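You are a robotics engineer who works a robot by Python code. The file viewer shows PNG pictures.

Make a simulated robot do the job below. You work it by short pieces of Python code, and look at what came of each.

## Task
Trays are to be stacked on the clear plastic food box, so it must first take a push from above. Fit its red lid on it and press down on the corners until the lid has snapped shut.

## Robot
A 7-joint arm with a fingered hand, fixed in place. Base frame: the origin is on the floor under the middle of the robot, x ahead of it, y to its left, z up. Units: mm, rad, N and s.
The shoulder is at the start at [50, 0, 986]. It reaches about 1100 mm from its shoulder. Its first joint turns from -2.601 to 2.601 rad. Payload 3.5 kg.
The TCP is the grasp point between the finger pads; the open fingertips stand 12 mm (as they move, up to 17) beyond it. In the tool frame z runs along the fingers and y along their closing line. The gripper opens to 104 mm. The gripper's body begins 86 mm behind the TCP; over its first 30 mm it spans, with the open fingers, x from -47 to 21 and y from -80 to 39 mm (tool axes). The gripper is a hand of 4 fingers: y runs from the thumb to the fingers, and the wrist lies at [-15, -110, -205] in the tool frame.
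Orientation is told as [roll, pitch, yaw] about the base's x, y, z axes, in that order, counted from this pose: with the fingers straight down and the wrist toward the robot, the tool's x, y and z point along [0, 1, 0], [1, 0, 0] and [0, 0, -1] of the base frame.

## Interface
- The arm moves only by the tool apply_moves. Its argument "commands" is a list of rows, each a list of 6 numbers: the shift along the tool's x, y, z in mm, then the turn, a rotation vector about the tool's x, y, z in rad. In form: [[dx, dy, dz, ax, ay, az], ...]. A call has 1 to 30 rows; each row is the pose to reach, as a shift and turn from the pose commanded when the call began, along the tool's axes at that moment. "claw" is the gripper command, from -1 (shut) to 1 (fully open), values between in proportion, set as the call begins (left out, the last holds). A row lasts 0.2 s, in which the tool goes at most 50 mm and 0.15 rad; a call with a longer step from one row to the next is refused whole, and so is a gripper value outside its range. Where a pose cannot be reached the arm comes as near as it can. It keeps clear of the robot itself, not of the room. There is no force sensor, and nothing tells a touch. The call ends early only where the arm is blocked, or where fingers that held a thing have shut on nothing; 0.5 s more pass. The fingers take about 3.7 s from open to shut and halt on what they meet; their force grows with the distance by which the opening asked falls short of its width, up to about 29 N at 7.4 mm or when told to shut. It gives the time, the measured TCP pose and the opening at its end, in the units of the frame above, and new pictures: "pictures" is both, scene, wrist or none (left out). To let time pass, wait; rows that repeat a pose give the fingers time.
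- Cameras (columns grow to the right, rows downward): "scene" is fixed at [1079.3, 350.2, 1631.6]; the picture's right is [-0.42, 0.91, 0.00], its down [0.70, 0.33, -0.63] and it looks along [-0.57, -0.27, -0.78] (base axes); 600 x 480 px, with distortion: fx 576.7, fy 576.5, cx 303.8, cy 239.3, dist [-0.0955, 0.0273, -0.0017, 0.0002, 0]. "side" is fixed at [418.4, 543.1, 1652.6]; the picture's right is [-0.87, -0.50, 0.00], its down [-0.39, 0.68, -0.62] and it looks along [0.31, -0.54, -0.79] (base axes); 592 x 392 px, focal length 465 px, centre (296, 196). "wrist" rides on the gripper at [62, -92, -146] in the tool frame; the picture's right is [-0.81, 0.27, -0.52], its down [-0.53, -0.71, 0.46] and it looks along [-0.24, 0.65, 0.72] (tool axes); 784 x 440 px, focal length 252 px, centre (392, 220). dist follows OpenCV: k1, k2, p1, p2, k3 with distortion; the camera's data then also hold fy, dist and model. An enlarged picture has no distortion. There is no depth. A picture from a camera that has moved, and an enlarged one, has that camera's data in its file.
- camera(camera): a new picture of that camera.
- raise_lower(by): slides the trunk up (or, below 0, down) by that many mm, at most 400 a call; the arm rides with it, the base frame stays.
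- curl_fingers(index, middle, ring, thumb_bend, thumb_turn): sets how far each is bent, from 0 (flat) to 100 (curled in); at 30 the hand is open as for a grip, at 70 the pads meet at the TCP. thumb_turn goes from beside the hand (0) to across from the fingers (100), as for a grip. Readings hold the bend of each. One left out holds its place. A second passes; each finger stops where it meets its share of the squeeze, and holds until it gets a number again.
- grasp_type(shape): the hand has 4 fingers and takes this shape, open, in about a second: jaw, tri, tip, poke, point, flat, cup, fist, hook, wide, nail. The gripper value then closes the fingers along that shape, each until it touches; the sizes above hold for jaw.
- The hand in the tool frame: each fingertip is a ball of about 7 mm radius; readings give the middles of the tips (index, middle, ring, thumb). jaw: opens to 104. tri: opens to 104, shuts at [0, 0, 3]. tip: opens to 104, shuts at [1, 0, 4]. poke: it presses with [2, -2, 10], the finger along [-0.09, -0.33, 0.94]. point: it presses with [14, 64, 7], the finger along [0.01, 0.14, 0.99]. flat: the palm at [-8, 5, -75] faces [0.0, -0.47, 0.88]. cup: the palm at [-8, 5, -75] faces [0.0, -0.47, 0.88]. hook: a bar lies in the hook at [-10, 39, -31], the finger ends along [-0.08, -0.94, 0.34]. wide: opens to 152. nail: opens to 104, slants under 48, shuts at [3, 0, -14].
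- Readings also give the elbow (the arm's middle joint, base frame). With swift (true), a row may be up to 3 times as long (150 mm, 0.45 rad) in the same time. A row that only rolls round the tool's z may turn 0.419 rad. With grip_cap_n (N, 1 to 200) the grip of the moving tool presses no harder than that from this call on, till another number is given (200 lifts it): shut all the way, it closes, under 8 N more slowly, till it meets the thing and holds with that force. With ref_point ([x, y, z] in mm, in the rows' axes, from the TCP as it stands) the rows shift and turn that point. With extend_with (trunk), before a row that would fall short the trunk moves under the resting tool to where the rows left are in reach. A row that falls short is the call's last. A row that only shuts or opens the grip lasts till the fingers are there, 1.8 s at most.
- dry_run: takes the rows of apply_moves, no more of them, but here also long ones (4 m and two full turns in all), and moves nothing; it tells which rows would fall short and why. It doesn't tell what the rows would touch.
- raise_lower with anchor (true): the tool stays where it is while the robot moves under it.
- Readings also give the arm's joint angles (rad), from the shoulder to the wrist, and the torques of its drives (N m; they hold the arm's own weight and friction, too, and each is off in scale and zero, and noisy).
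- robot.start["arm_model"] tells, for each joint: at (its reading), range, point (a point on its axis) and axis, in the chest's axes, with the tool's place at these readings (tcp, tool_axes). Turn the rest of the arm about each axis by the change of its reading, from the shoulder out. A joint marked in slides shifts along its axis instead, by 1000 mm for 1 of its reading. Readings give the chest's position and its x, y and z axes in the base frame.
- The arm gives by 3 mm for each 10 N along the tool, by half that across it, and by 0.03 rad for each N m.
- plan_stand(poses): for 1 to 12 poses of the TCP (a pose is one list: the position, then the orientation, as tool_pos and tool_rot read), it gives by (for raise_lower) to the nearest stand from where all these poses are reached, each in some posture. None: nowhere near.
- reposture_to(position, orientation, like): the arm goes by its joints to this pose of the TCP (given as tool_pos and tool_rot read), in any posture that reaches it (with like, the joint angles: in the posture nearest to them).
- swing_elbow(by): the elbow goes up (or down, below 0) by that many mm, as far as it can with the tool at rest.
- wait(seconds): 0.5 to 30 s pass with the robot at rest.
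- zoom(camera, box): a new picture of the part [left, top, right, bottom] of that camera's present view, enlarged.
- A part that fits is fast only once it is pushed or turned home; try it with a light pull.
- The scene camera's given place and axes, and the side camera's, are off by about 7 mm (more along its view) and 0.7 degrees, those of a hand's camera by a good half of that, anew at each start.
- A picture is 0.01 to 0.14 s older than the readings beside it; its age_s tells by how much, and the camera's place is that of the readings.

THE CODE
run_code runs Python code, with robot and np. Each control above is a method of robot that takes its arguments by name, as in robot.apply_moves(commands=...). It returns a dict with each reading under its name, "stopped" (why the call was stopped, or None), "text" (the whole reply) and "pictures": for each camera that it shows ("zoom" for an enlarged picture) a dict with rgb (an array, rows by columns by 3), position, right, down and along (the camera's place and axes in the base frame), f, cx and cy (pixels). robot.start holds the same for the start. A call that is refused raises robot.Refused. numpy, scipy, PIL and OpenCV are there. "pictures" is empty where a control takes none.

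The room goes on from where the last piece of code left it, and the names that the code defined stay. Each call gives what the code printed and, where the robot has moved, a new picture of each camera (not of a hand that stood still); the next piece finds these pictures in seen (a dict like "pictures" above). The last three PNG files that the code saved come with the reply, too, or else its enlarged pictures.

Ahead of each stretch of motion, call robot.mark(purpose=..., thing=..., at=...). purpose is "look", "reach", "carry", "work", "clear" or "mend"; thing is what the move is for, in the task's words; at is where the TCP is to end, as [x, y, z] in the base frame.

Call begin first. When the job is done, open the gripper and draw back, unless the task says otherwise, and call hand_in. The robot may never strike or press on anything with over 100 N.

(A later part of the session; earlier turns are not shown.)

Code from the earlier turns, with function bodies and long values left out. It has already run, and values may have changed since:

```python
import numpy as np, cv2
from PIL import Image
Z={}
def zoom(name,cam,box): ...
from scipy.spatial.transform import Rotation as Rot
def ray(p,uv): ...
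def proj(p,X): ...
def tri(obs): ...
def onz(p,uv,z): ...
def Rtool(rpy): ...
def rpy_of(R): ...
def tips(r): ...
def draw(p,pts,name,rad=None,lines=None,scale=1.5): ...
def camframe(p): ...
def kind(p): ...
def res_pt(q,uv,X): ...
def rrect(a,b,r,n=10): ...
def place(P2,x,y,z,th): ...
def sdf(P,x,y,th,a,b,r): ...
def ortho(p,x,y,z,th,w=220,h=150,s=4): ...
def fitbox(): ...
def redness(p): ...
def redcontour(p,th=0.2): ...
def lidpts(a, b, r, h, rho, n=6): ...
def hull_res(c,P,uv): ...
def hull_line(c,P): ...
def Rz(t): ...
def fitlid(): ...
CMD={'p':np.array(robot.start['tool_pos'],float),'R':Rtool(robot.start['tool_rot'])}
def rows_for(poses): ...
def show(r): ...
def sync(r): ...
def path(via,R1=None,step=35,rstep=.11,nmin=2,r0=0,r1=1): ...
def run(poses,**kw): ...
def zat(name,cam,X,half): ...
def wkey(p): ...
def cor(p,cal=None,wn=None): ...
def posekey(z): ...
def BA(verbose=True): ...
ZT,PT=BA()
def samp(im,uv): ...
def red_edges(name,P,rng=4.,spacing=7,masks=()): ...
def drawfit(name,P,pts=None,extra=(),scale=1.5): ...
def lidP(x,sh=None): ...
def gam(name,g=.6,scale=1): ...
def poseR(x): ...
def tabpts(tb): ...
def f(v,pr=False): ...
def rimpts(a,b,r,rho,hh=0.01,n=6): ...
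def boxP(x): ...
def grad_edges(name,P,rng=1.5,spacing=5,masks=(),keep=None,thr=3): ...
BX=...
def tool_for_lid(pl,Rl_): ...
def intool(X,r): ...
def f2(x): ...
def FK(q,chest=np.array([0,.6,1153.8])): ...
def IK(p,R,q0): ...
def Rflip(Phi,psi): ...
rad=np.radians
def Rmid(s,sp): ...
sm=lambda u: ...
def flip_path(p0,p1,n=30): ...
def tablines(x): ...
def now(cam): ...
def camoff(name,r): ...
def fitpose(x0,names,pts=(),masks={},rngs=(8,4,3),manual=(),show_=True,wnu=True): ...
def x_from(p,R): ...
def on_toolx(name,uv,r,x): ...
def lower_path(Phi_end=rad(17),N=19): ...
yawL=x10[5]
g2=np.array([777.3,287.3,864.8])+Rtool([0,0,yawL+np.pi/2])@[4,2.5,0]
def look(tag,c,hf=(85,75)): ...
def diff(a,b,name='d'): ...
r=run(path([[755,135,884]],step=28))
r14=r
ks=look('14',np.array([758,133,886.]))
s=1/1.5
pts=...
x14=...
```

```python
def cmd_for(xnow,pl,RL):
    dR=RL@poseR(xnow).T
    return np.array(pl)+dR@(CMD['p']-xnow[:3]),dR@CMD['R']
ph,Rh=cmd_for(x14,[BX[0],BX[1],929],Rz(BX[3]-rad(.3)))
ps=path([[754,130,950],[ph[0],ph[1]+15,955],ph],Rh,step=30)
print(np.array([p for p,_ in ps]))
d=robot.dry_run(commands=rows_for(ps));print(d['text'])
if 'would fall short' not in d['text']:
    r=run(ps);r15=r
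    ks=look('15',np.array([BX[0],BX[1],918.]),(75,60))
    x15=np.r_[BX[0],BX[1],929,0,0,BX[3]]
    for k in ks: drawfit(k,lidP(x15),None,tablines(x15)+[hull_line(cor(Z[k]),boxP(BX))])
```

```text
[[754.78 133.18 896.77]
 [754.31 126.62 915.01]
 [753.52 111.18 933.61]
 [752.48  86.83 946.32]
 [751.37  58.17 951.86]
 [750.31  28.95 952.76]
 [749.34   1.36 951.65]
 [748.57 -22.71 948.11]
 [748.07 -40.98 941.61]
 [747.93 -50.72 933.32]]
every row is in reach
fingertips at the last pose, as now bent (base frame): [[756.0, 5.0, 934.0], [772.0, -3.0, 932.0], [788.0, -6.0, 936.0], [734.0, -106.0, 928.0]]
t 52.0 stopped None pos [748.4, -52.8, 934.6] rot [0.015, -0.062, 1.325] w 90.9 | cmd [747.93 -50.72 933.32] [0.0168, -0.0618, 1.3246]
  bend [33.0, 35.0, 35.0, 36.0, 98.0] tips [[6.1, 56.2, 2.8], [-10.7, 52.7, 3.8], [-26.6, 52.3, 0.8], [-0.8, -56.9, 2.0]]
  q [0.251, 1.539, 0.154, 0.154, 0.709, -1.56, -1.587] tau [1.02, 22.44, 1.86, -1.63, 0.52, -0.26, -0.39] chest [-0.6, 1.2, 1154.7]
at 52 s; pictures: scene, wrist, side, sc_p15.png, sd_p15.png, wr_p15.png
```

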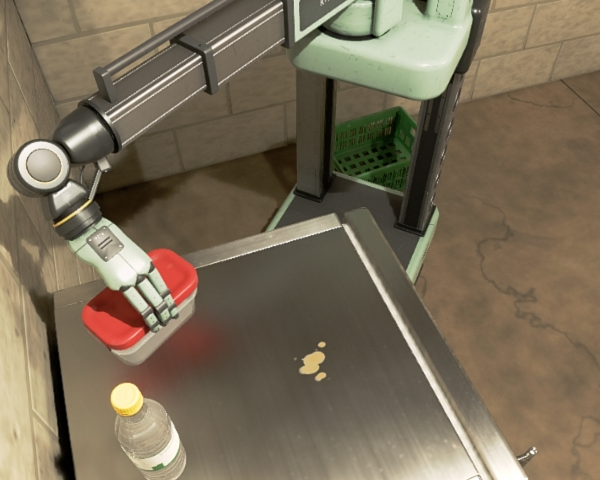

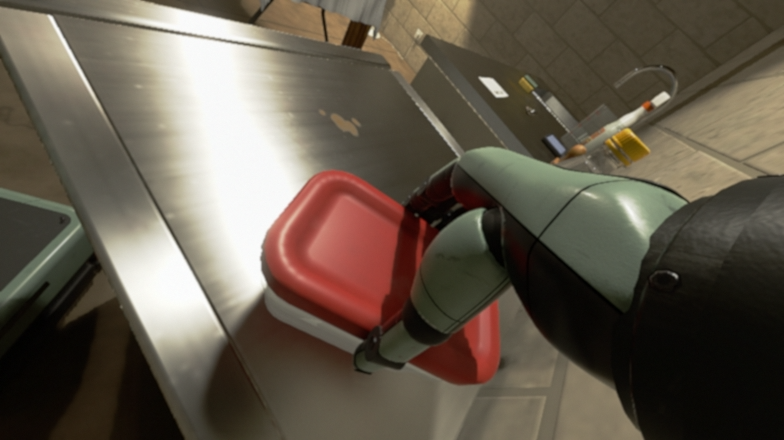

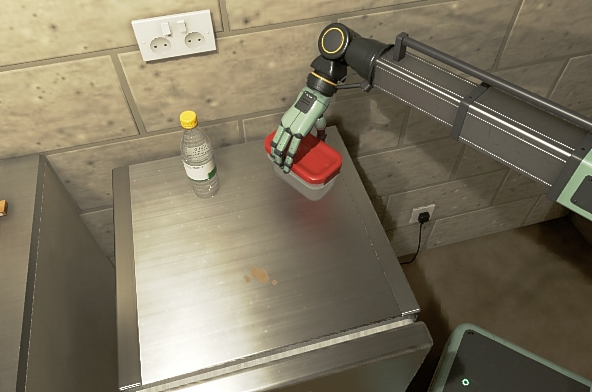

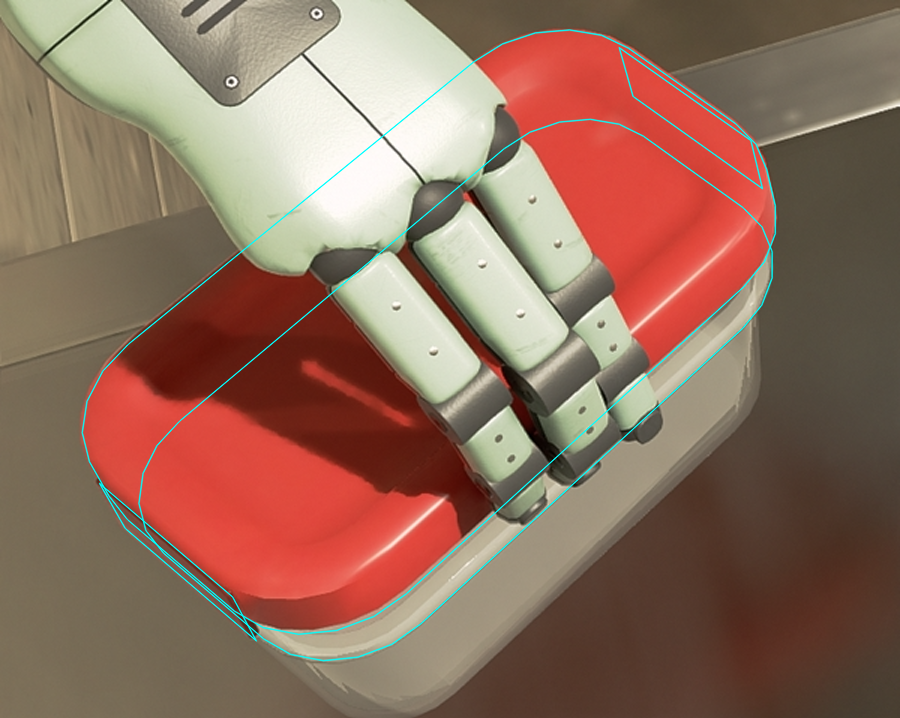

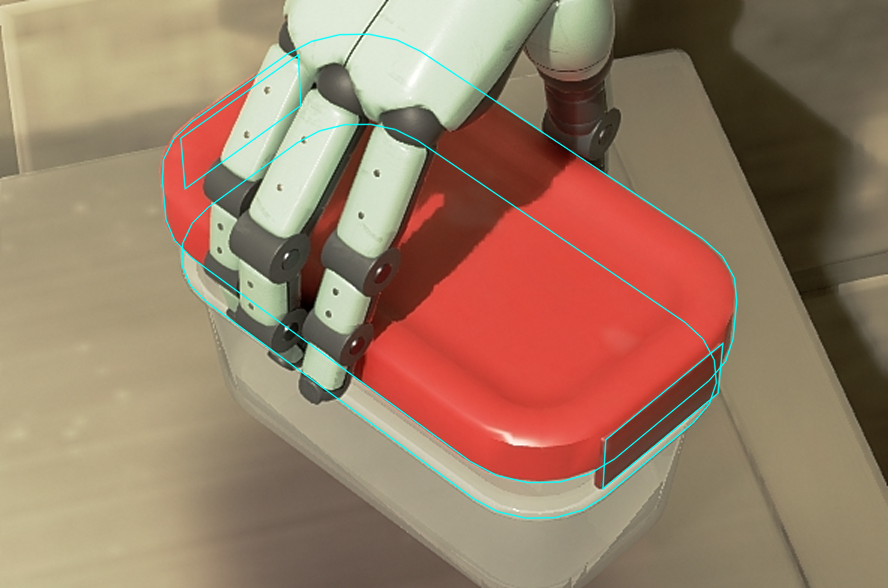

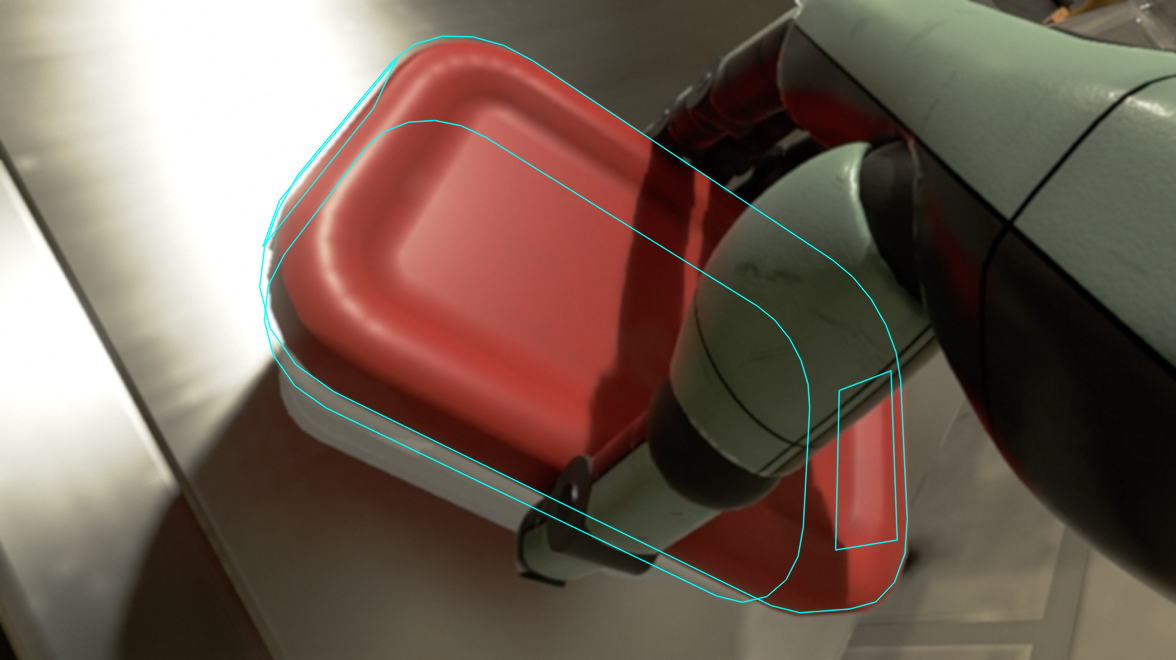

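```python
e=np.array([np.cos(BX[3]),np.sin(BX[3]),0]);ev=np.array([-e[1],e[0],0]);cB=BX[:3].copy()
zat('sd_t15','side',cB-80*e+[0,0,18],36);gam('sd_t15',.8,1.5)
zat('sc_t15','scene',cB+78*e+[0,0,18],40);gam('sc_t15',.8,1.5)
Z['wr_t15']=robot.zoom(camera='wrist',box=[220,225,520,393])['pictures']['zoom'];gam('wr_t15',.6,1.5)
```

```text
at 52 s; pictures: sd_t15.png, sc_t15.png, wr_t15.png
```

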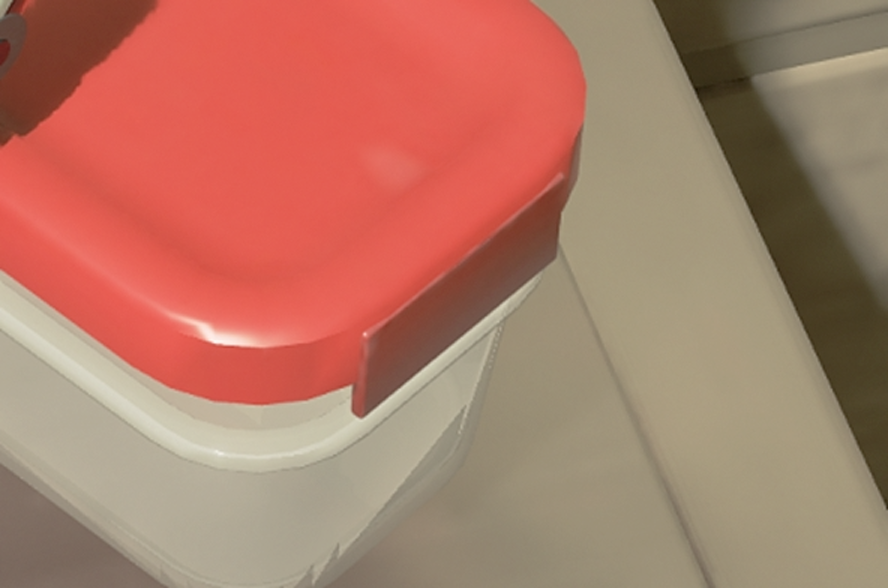

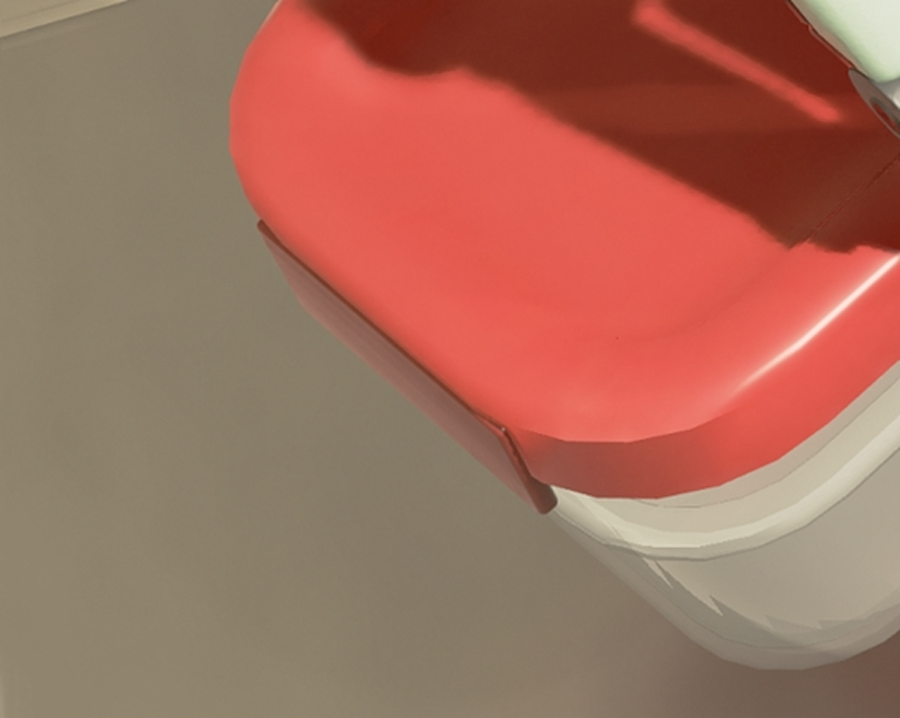

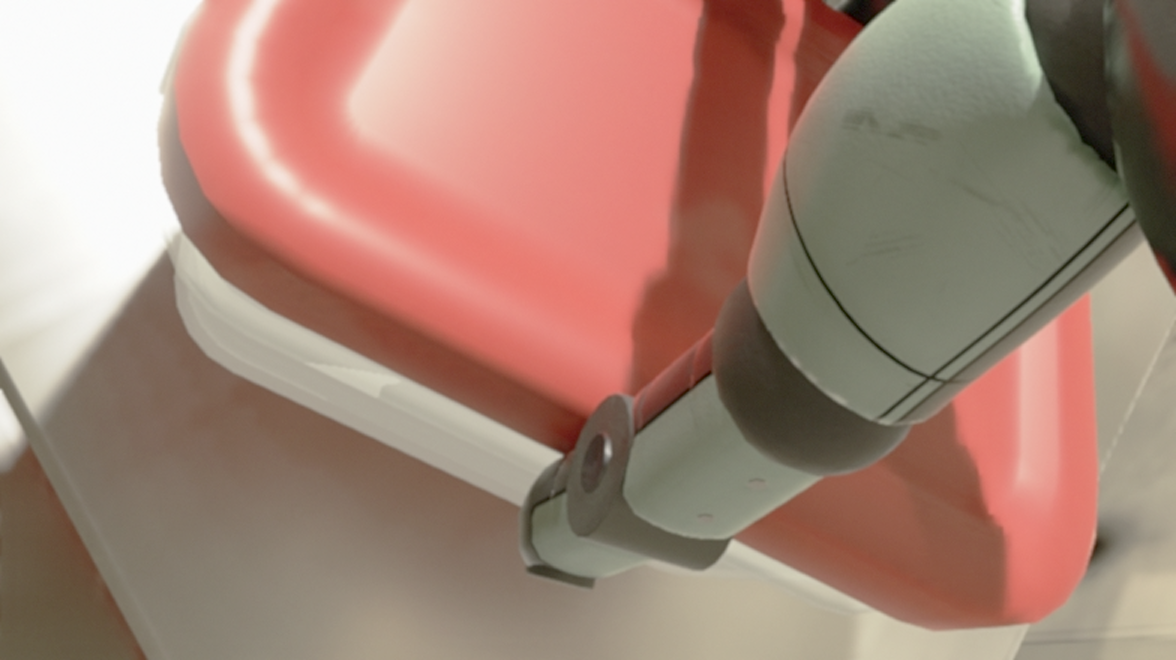

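```python
s=1/1.5
pts=[('sd_t15',0,(367*s,335*s)),('sd_t15',1,(563*s,176*s)),('sd_t15',2,(362*s,417*s)),('sd_t15',3,(556*s,258*s)),
     ('sc_t15',4,(502*s,433*s)),('sc_t15',5,(258*s,225*s)),('sc_t15',6,(543*s,515*s)),('sc_t15',7,(302*s,306*s))]
man=[('wr_t15',np.repeat(np.array([(158,133),(162,181),(182,231),(217,271),(270,304),(350,346),(440,392),(550,448),(745,546),(810,579),(870,608),(935,630),(1010,626),(1045,618)])*s,3,0)),
     ('sd_t15',np.repeat(np.array([(20,285),(80,332),(140,376),(200,399),(260,405),(325,396),(578,170)])*s,3,0)),
     ('sc_t15',np.repeat(np.array([(595,496),(660,498),(725,487),(785,461),(840,412),(890,368)])*s,3,0))]
mk={'sd_p15':[(125,10,390,275),(390,215,500,330)],'sc_p15':[(60,315,180,430),(300,210,440,360),(150,30,335,185)],'wr_p15':[(150,120,440,400),(430,80,620,255)]}
x15=fitpose(x15,ks,pts,rngs=(3,2),masks=mk,manual=man)
print('offset along/across',(x15[:3]-cB)@e,(x15[:3]-cB)@ev,'yaw',np.degrees(x15[5]-BX[3]))
xf=fitpose(x15,ks[:2],pts,rngs=(2,),masks=mk,manual=man[1:],show_=False)
print('fixed only',(xf[:3]-cB)@e,(xf[:3]-cB)@ev,'yaw',np.degrees(xf[5]-BX[3]))
Z['g']=dict(Z['wr_t15']);Z['g']['rgb']=np.clip((Z['wr_t15']['rgb'].astype(float)-80)*3,0,255).astype(np.uint8)
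drawfit('g',lidP(x15),None,[hull_line(cor(Z['g']),boxP(BX))[i:i+2] for i in range(0,40,2) if len(hull_line(cor(Z['g']),boxP(BX))[i:i+2])==2])
c=cor(Z['wr_t15']);o=ortho(c,BX[0],BX[1],BX[2],BX[3],w=190,h=130,s=6);o=np.clip((o.astype(float)-80)*3,0,255).astype(np.uint8)
for u,v in rrect(*BX[4:7],6).tolist()+[(u,-BX[5]) for u in range(-50,51,10)]: cv2.circle(o,(int((u+95)*6),int((65-v)*6)),2,(0,255,255),-1)
Image.fromarray(o).save('o.png')
```

```text
lid [751.43 -51.73 929.94] [  0.3   -0.14 -14.61] med res 0.17 wn [-0.22 -1.64 -0.77] [ 0.    0.01 -0.  ] {'sc_p15': 100, 'sd_p15': 56, 'wr_p15': 58}
offset along/across -0.010257503218531206 0.45514515096638253 yaw -0.5208347012762752
lid [751.42 -51.72 929.95] [  0.26  -0.13 -14.62] med res 0.2 wn [0. 0. 0.] [-0.  0. -0.] {'sc_p15': 100, 'sd_p15': 56}
fixed only -0.01965185611247663 0.4553559480096774 yaw -0.5247518457087191
at 52 s; pictures: wr_p15.png, g.png, o.png
```

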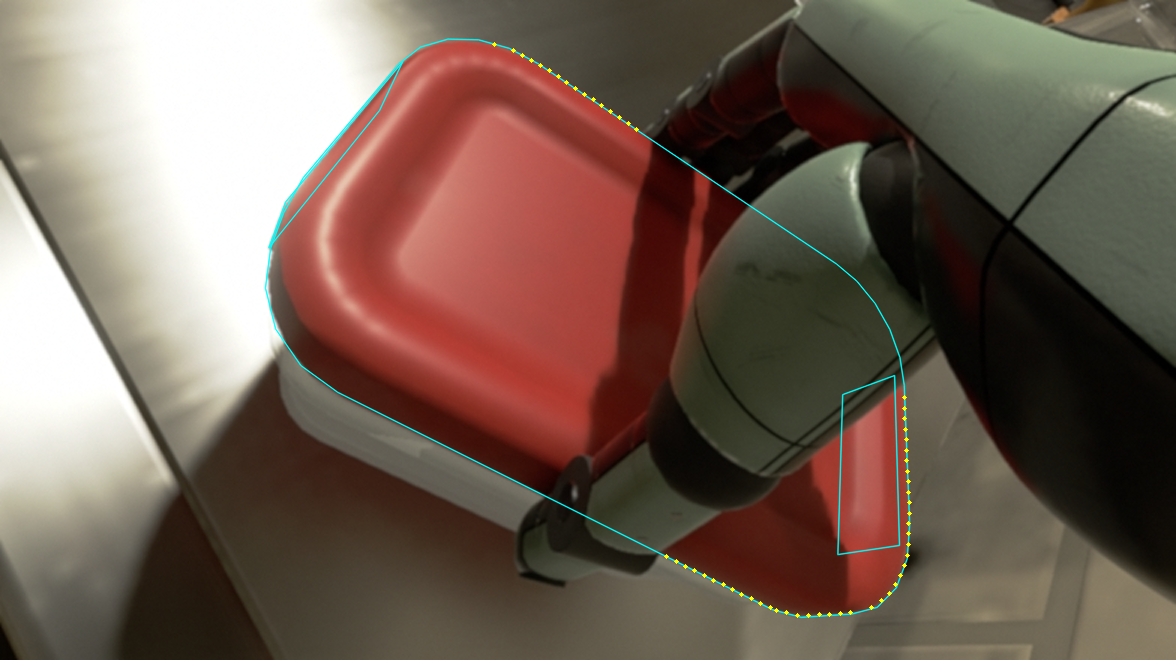

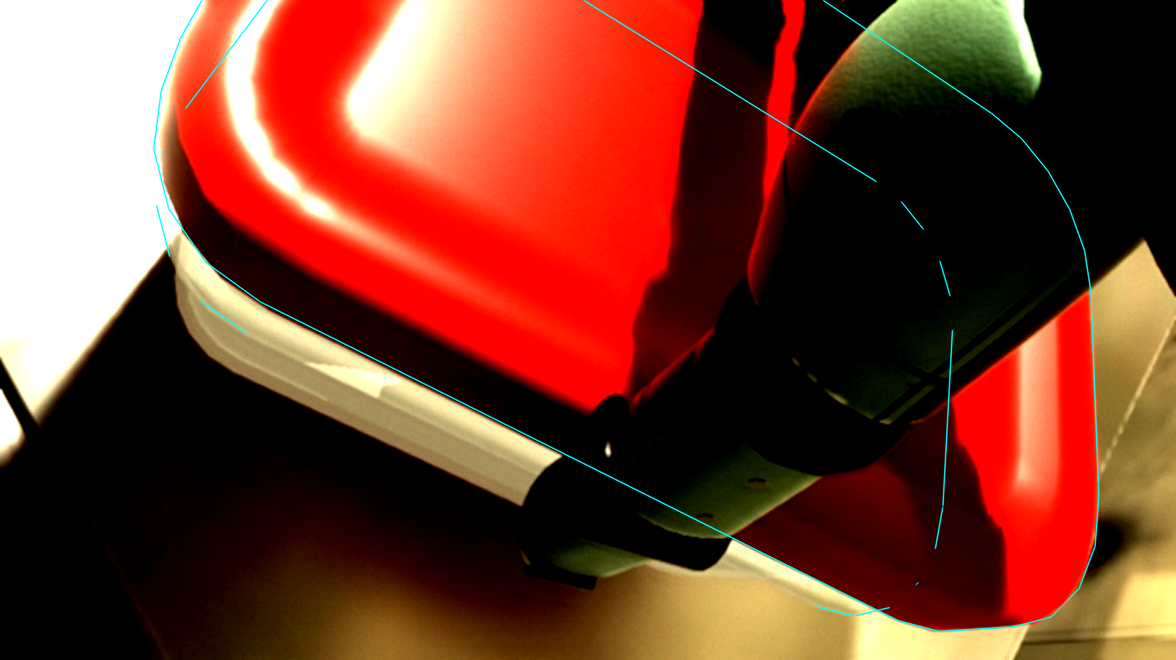

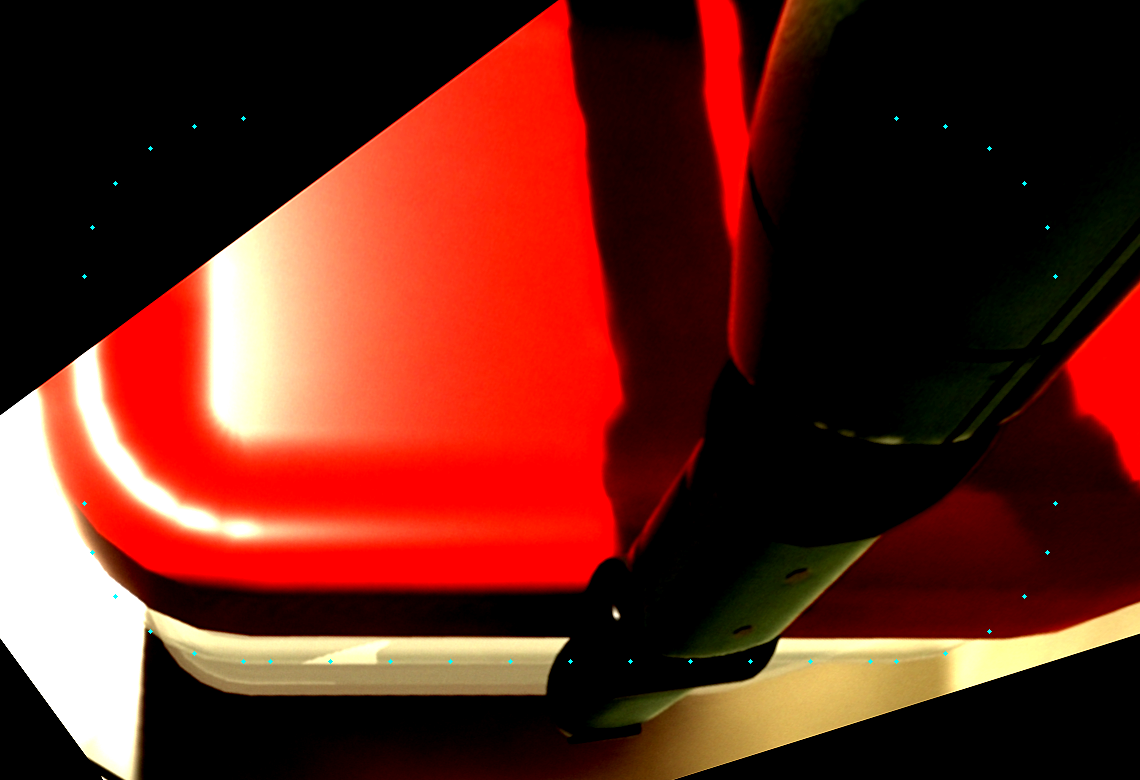

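```python
p16,R16=cmd_for(x15,[BX[0],BX[1],915.5],Rz(BX[3]+rad(.1)))
r=run(path([p16],R16,step=6));r16=r
ks=look('16',np.array([BX[0],BX[1],912.]),(75,60))
x16=np.r_[BX[0],BX[1],915.5,0,0,BX[3]]
for k in ks: drawfit(k,lidP(x16),None,tablines(x16)+[hull_line(cor(Z[k]),boxP(BX))])
```

```text
t 53.4 stopped None pos [747.4, -52.4, 918.3] rot [0.021, -0.056, 1.333] w 90.7 | cmd [747.83 -51.18 918.88] [0.0192, -0.0566, 1.3352]
  bend [32.0, 35.0, 35.0, 36.0, 98.0] tips [[5.3, 56.1, 3.1], [-10.7, 52.7, 3.8], [-28.2, 52.4, -0.2], [-0.8, -56.9, 2.0]]
  q [0.248, 1.518, 0.155, 0.155, 0.702, -1.555, -1.6] tau [1.1, 22.4, 0.78, -2.8, 0.64, -0.19, -0.37] chest [-0.7, 1.2, 1154.7]
at 53 s; pictures: scene, wrist, side, sc_p16.png, sd_p16.png, wr_p16.png
```

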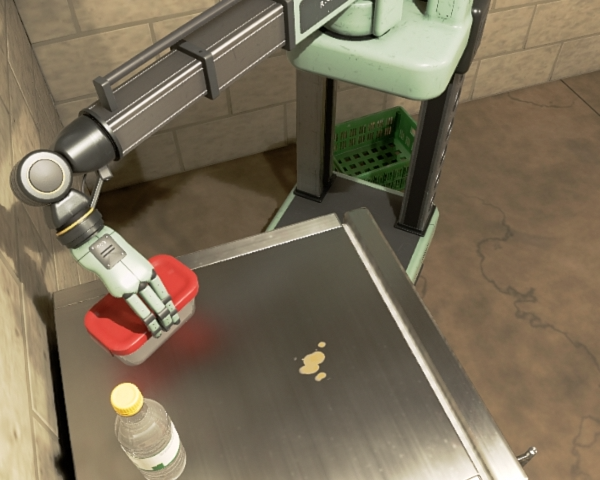

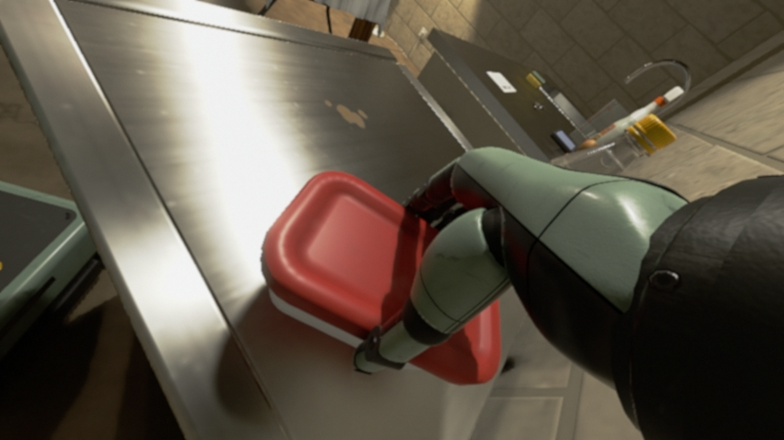

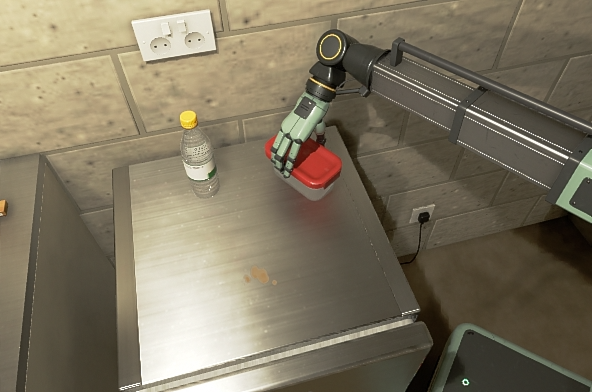

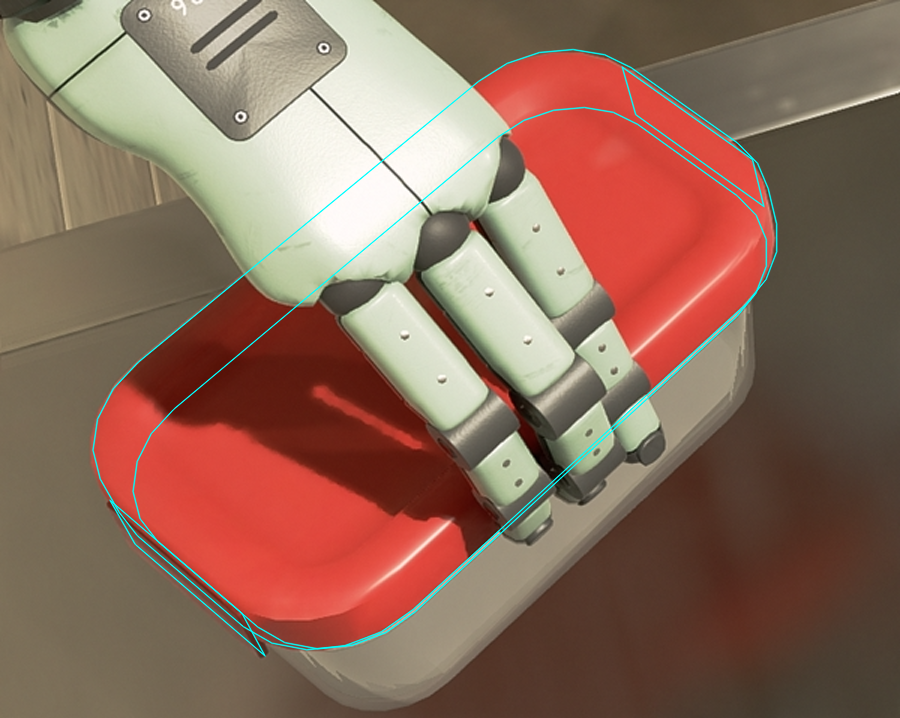

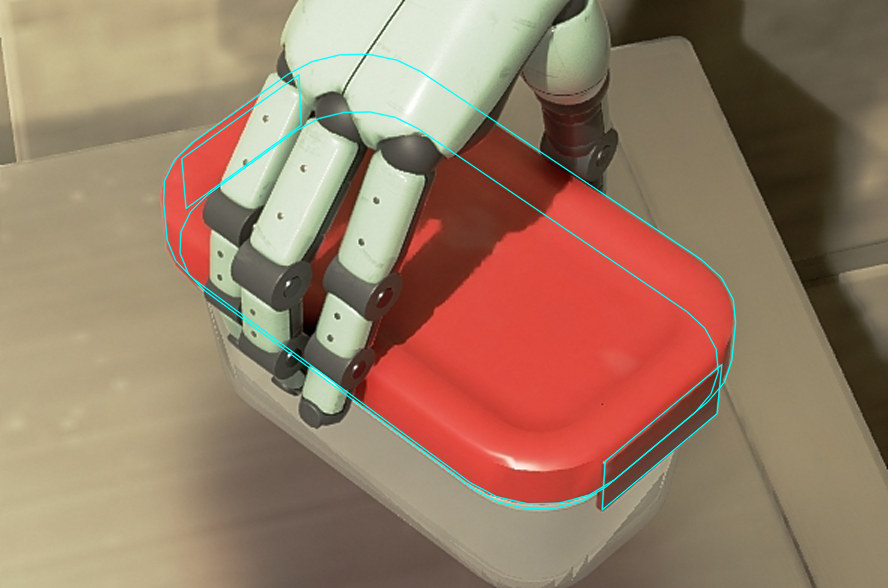

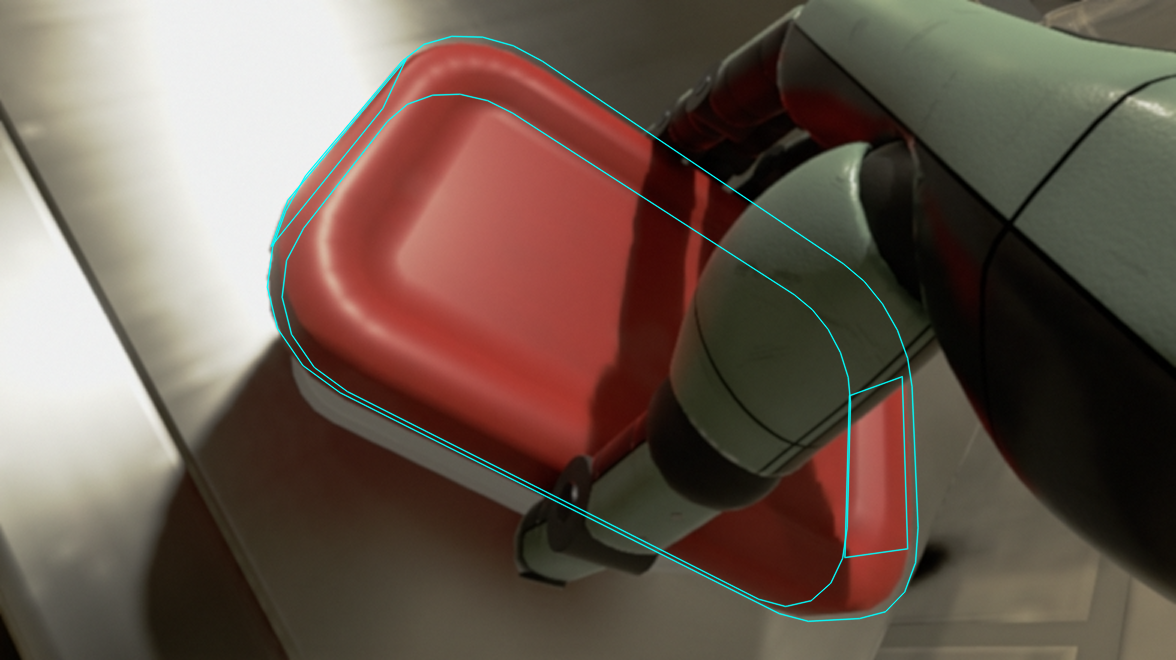

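```python
r=run(path([CMD['p']+[0,0,-10]],step=4));r17=r
ks=look('17',np.array([BX[0],BX[1],912.]),(75,60))
x17=np.r_[BX[0],BX[1],905.5,0,0,BX[3]]
diff('wr_p16','wr_p17')
for k in ks[:2]: drawfit(k,lidP(x17),None,tablines(x17))
```

```text
t 54.5 stopped None pos [749.1, -52.3, 908.5] rot [0.021, -0.056, 1.333] w 90.7 | cmd [747.83 -51.18 908.88] [0.0192, -0.0566, 1.3352]
  bend [32.0, 35.0, 35.0, 36.0, 98.0] tips [[5.3, 56.1, 3.1], [-10.7, 52.7, 3.8], [-28.2, 52.4, -0.2], [-0.8, -56.9, 2.0]]
  q [0.25, 1.504, 0.155, 0.155, 0.702, -1.545, -1.609] tau [0.79, 22.54, 0.16, -2.9, 0.63, -0.16, -0.39] chest [-0.6, 1.2, 1154.7]
at 54 s; pictures: scene, wrist, side, d.png, sc_p17.png, sd_p17.png
```

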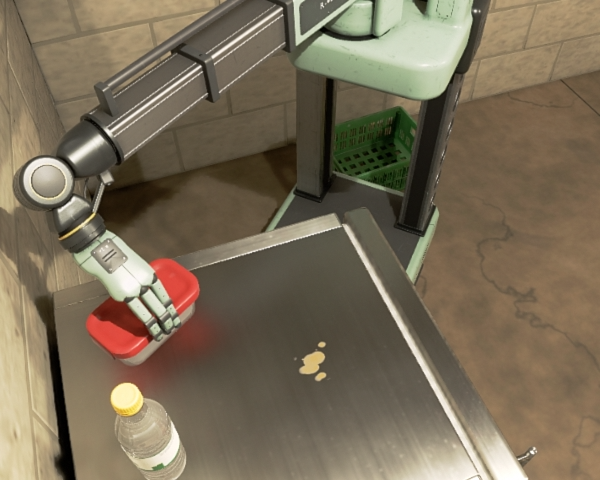

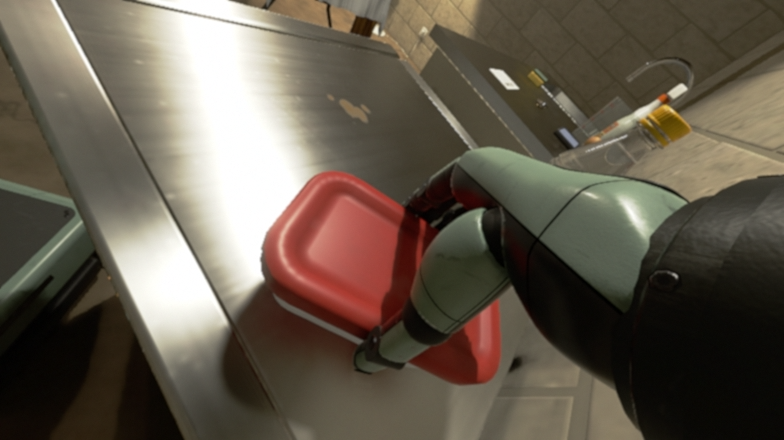

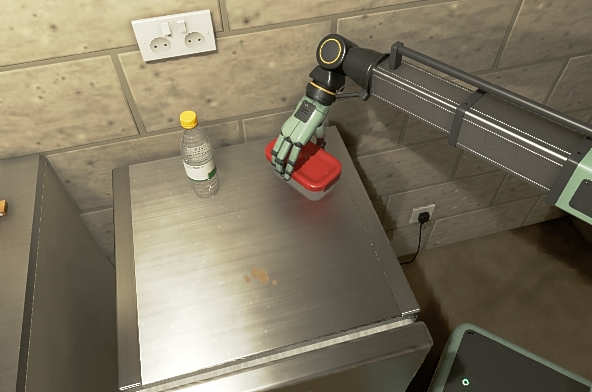

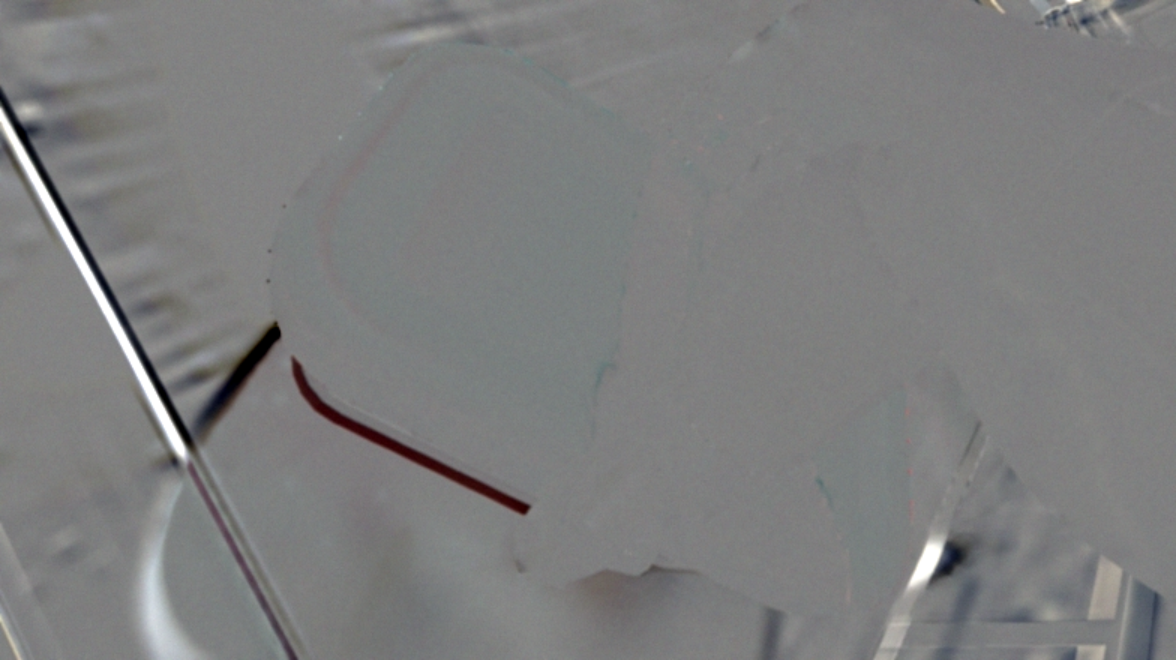

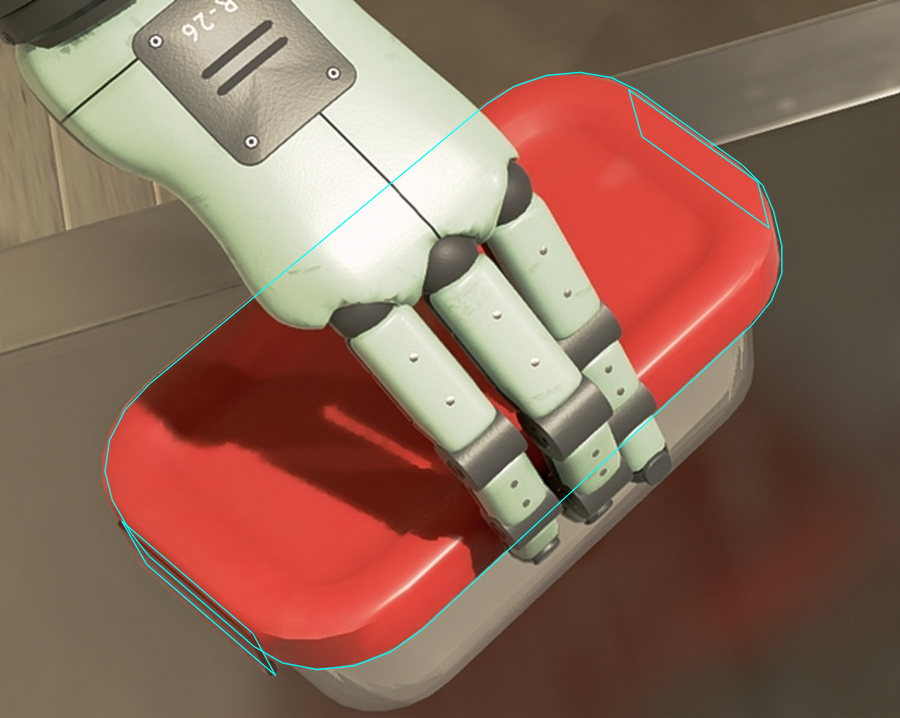

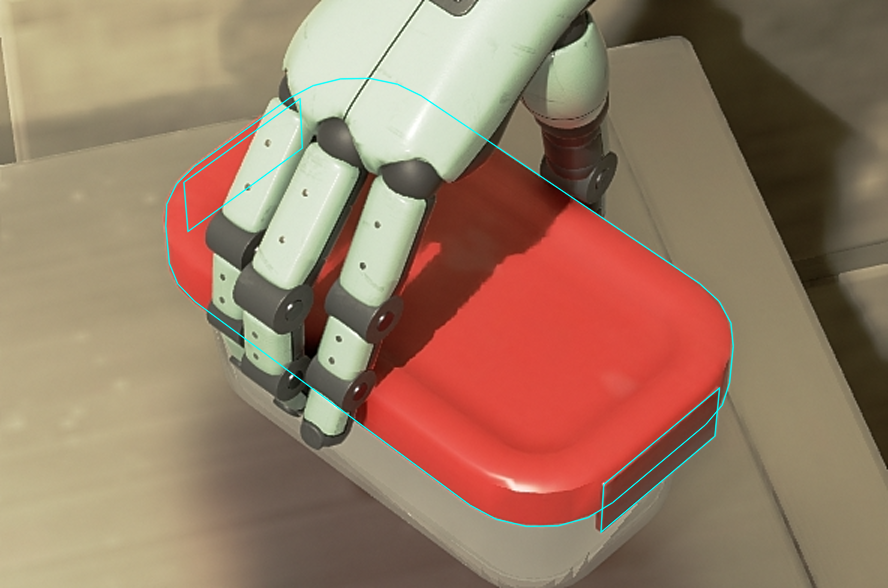

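```python
r=run(path([CMD['p']+[0,0,-4]],step=3));r18=r
look('18',np.array([BX[0],BX[1],912.]),(75,60))
robot.mark(purpose='clear',thing='red lid',at=[float(v) for v in CMD['p']+[0,0,55]])
r=run([(CMD['p'],CMD['R'])],claw=0.62);r19=r
ks=look('19',np.array([BX[0],BX[1],912.]),(75,60))
x19=np.r_[BX[0],BX[1],902,0,0,BX[3]]
diff('wr_p17','wr_p18')
for k in ks[:2]: drawfit(k,lidP(x19),None,tablines(x19))
```

```text
t 55.0 stopped None pos [747.6, -51.7, 907.2] rot [0.021, -0.057, 1.333] w 91.2 | cmd [747.83 -51.18 904.88] [0.0192, -0.0566, 1.3352]
  bend [32.0, 35.0, 35.0, 36.0, 98.0] tips [[5.3, 56.1, 3.1], [-10.7, 52.7, 3.8], [-28.2, 52.4, -0.2], [-0.8, -56.9, 2.0]]
  q [0.25, 1.503, 0.155, 0.155, 0.703, -1.541, -1.611] tau [1.11, 19.98, 0.08, -3.17, 0.24, -0.24, -0.46] chest [-0.9, 1.2, 1154.8]
t 56.7 stopped None pos [747.3, -51.2, 905.8] rot [0.021, -0.056, 1.333] w 124.0 | cmd [747.83 -51.18 904.88] [0.0192, -0.0566, 1.3352]
  bend [25.0, 25.0, 24.0, 0.0, 100.0] tips [[6.5, 69.0, -3.6], [-10.5, 69.5, -2.4], [-28.4, 69.2, -4.9], [0.6, -70.1, -3.4]]
  q [0.248, 1.501, 0.155, 0.155, 0.702, -1.541, -1.613] tau [1.37, 23.0, -0.1, -2.82, 0.58, -0.27, -0.37] chest [-0.7, 1.2, 1154.7]
at 57 s; pictures: scene, wrist, side, d.png, sc_p19.png, sd_p19.png
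```

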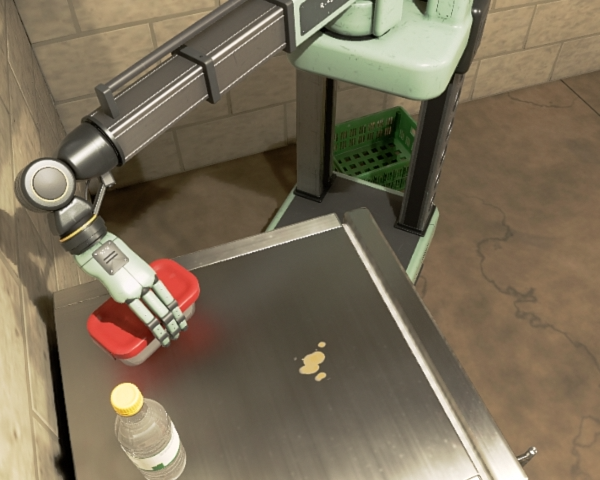

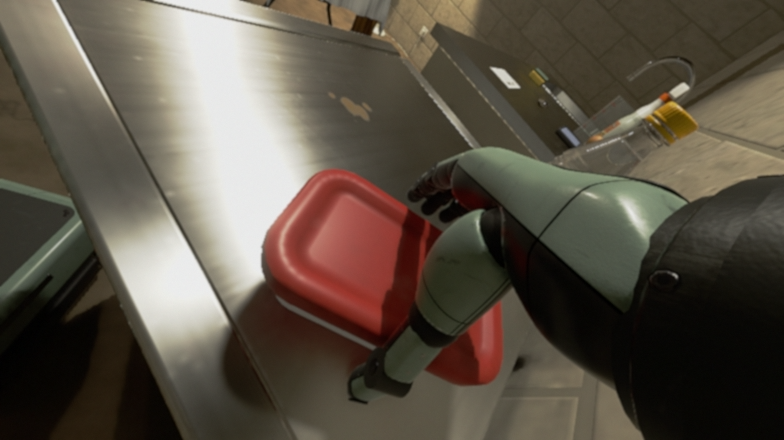

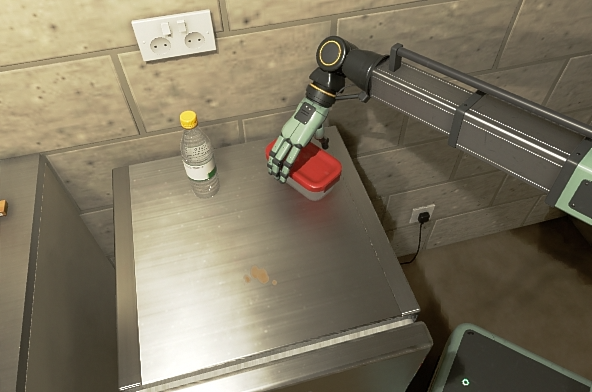

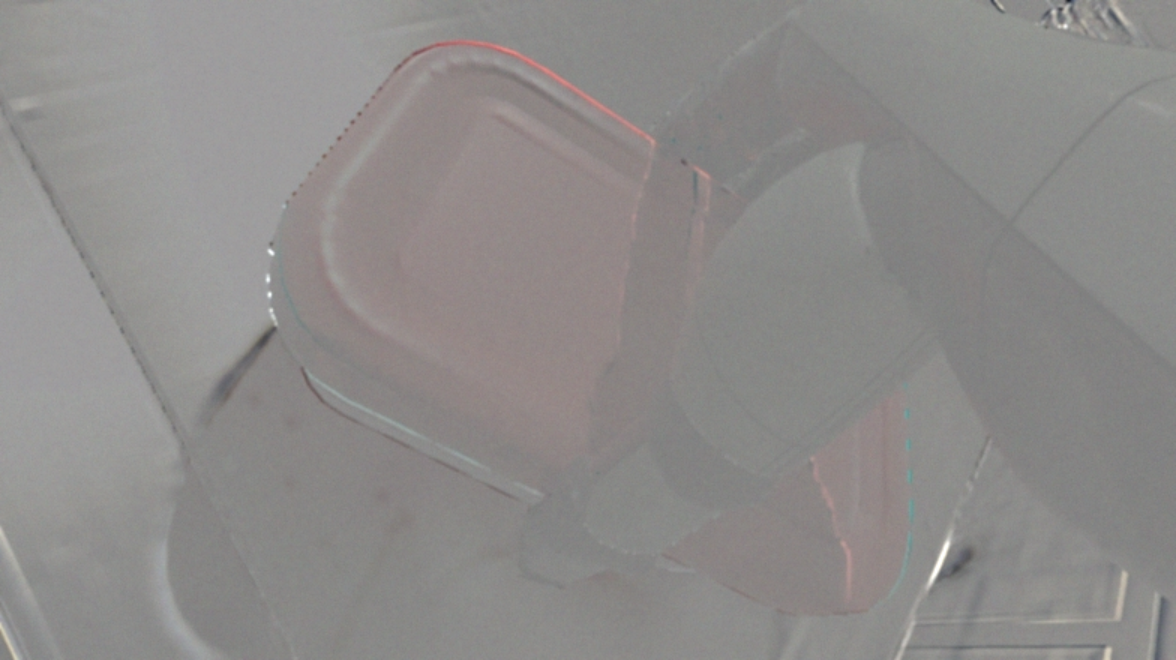

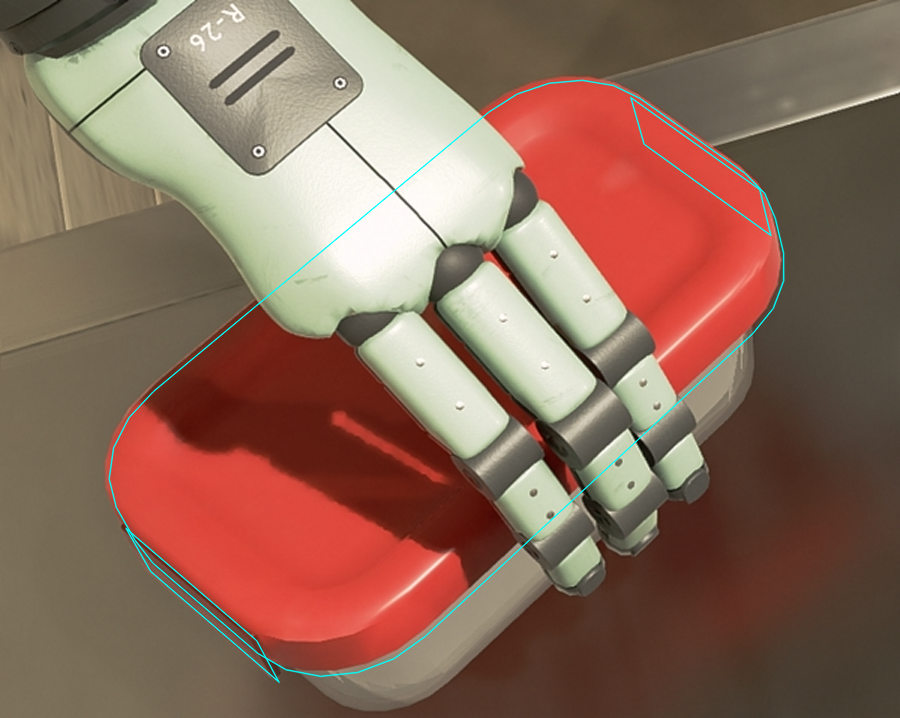

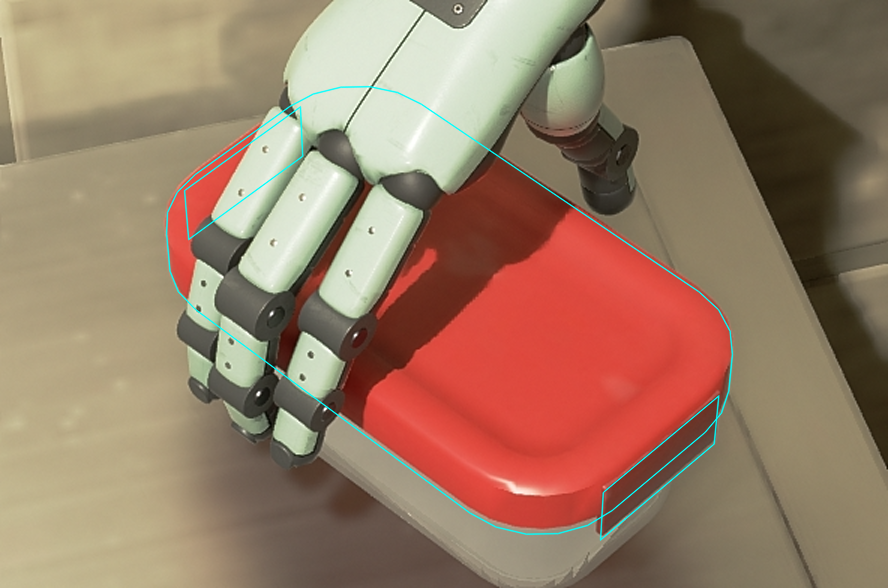

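```python
fd=np.array([-.09,-.33,.94]);fd/=np.linalg.norm(fd)
a_=np.cross(fd,[0,0,1.]);Ralign=Rot.from_rotvec(a_/np.linalg.norm(a_)*np.arccos(fd[2])).as_matrix()
Rp=Rtool([0,0,rad(15)])@Ralign;print(Rp@fd)
TIP=np.array([2,-2,3.])   # middle of the pressing ball
def corner(su,sv,z): return np.array([BX[0],BX[1],0])+su*66.5*e+sv*31*ev+[0,0,z]
def tcp_for(c): return c+[0,0,7]-Rp@TIP
n=np.array([.7071,-.7071,0])
for su,sv in((-1,1),(-1,-1),(1,-1),(1,1)):
    t=tcp_for(corner(su,sv,920));W=t+Rp@[-15,-110,-205];print(t,W,'wall',24-(W-PT['c1'])@n,24-(t-PT['c1'])@n)
t1=tcp_for(corner(-1,1,955))
robot.mark(purpose='reach',thing='corner of the red lid',at=[float(v) for v in tcp_for(corner(-1,1,920))])
ps=path([CMD['p']+[0,0,50],CMD['p']+[0,0,78],t1],Rp,step=25,rstep=.135,r0=.25)
print(len(ps),np.array([[(p+R@t)[2]-7 for t in np.array(r19['fingertips'])[[0,3]]]+[p[0],np.degrees(rpy_of(R)[2])] for p,R in ps]).T)
d=robot.dry_run(commands=rows_for(ps+[(tcp_for(corner(a,b,905)),Rp) for a,b in((-1,1),(-1,-1),(1,-1),(1,1))]));print(d['text'])
```

```text
[ 0.  0. -1.]
[695.87  -7.88 930.3 ] [ 538.68  -82.82 1085.3 ] wall 298.41960972885397 240.25784905375588
[680.78 -68.02 930.3 ] [ 523.59 -142.95 1085.3 ] wall 266.574616196462 208.41285552136392
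[ 809.77 -100.4   930.3 ] [ 652.58 -175.34 1085.3 ] wall 152.460449994532 94.29868931943393
[824.87 -40.27 930.3 ] [ 667.68 -115.21 1085.3 ] wall 184.3054435269239 126.14368285182584
15 [[910.15 916.68 924.81 934.23 945.69 959.06 972.99 983.14 985.79 986.67
  986.81 986.53 986.04 985.49 985.03]
 [901.98 908.51 916.63 926.05 935.42 944.27 953.45 958.78 956.76 953.29
  949.54 945.95 942.8  940.24 938.42]
 [747.83 747.83 747.83 747.83 747.83 747.83 747.83 742.66 733.78 725.26
  717.37 710.28 704.21 699.33 695.87]
 [ 76.5   76.5   76.5   76.5   73.35  66.67  59.71  52.63  45.59  38.74
   32.27  26.37  21.23  17.06  14.07]]
every row is in reach
fingertips at the last pose, as now bent (base frame): [[886.0, -20.0, 941.0], [891.0, -36.0, 939.0], [895.0, -53.0, 940.0], [760.0, -58.0, 896.0]]
at 57 s; pictures: scene, wrist, side
```

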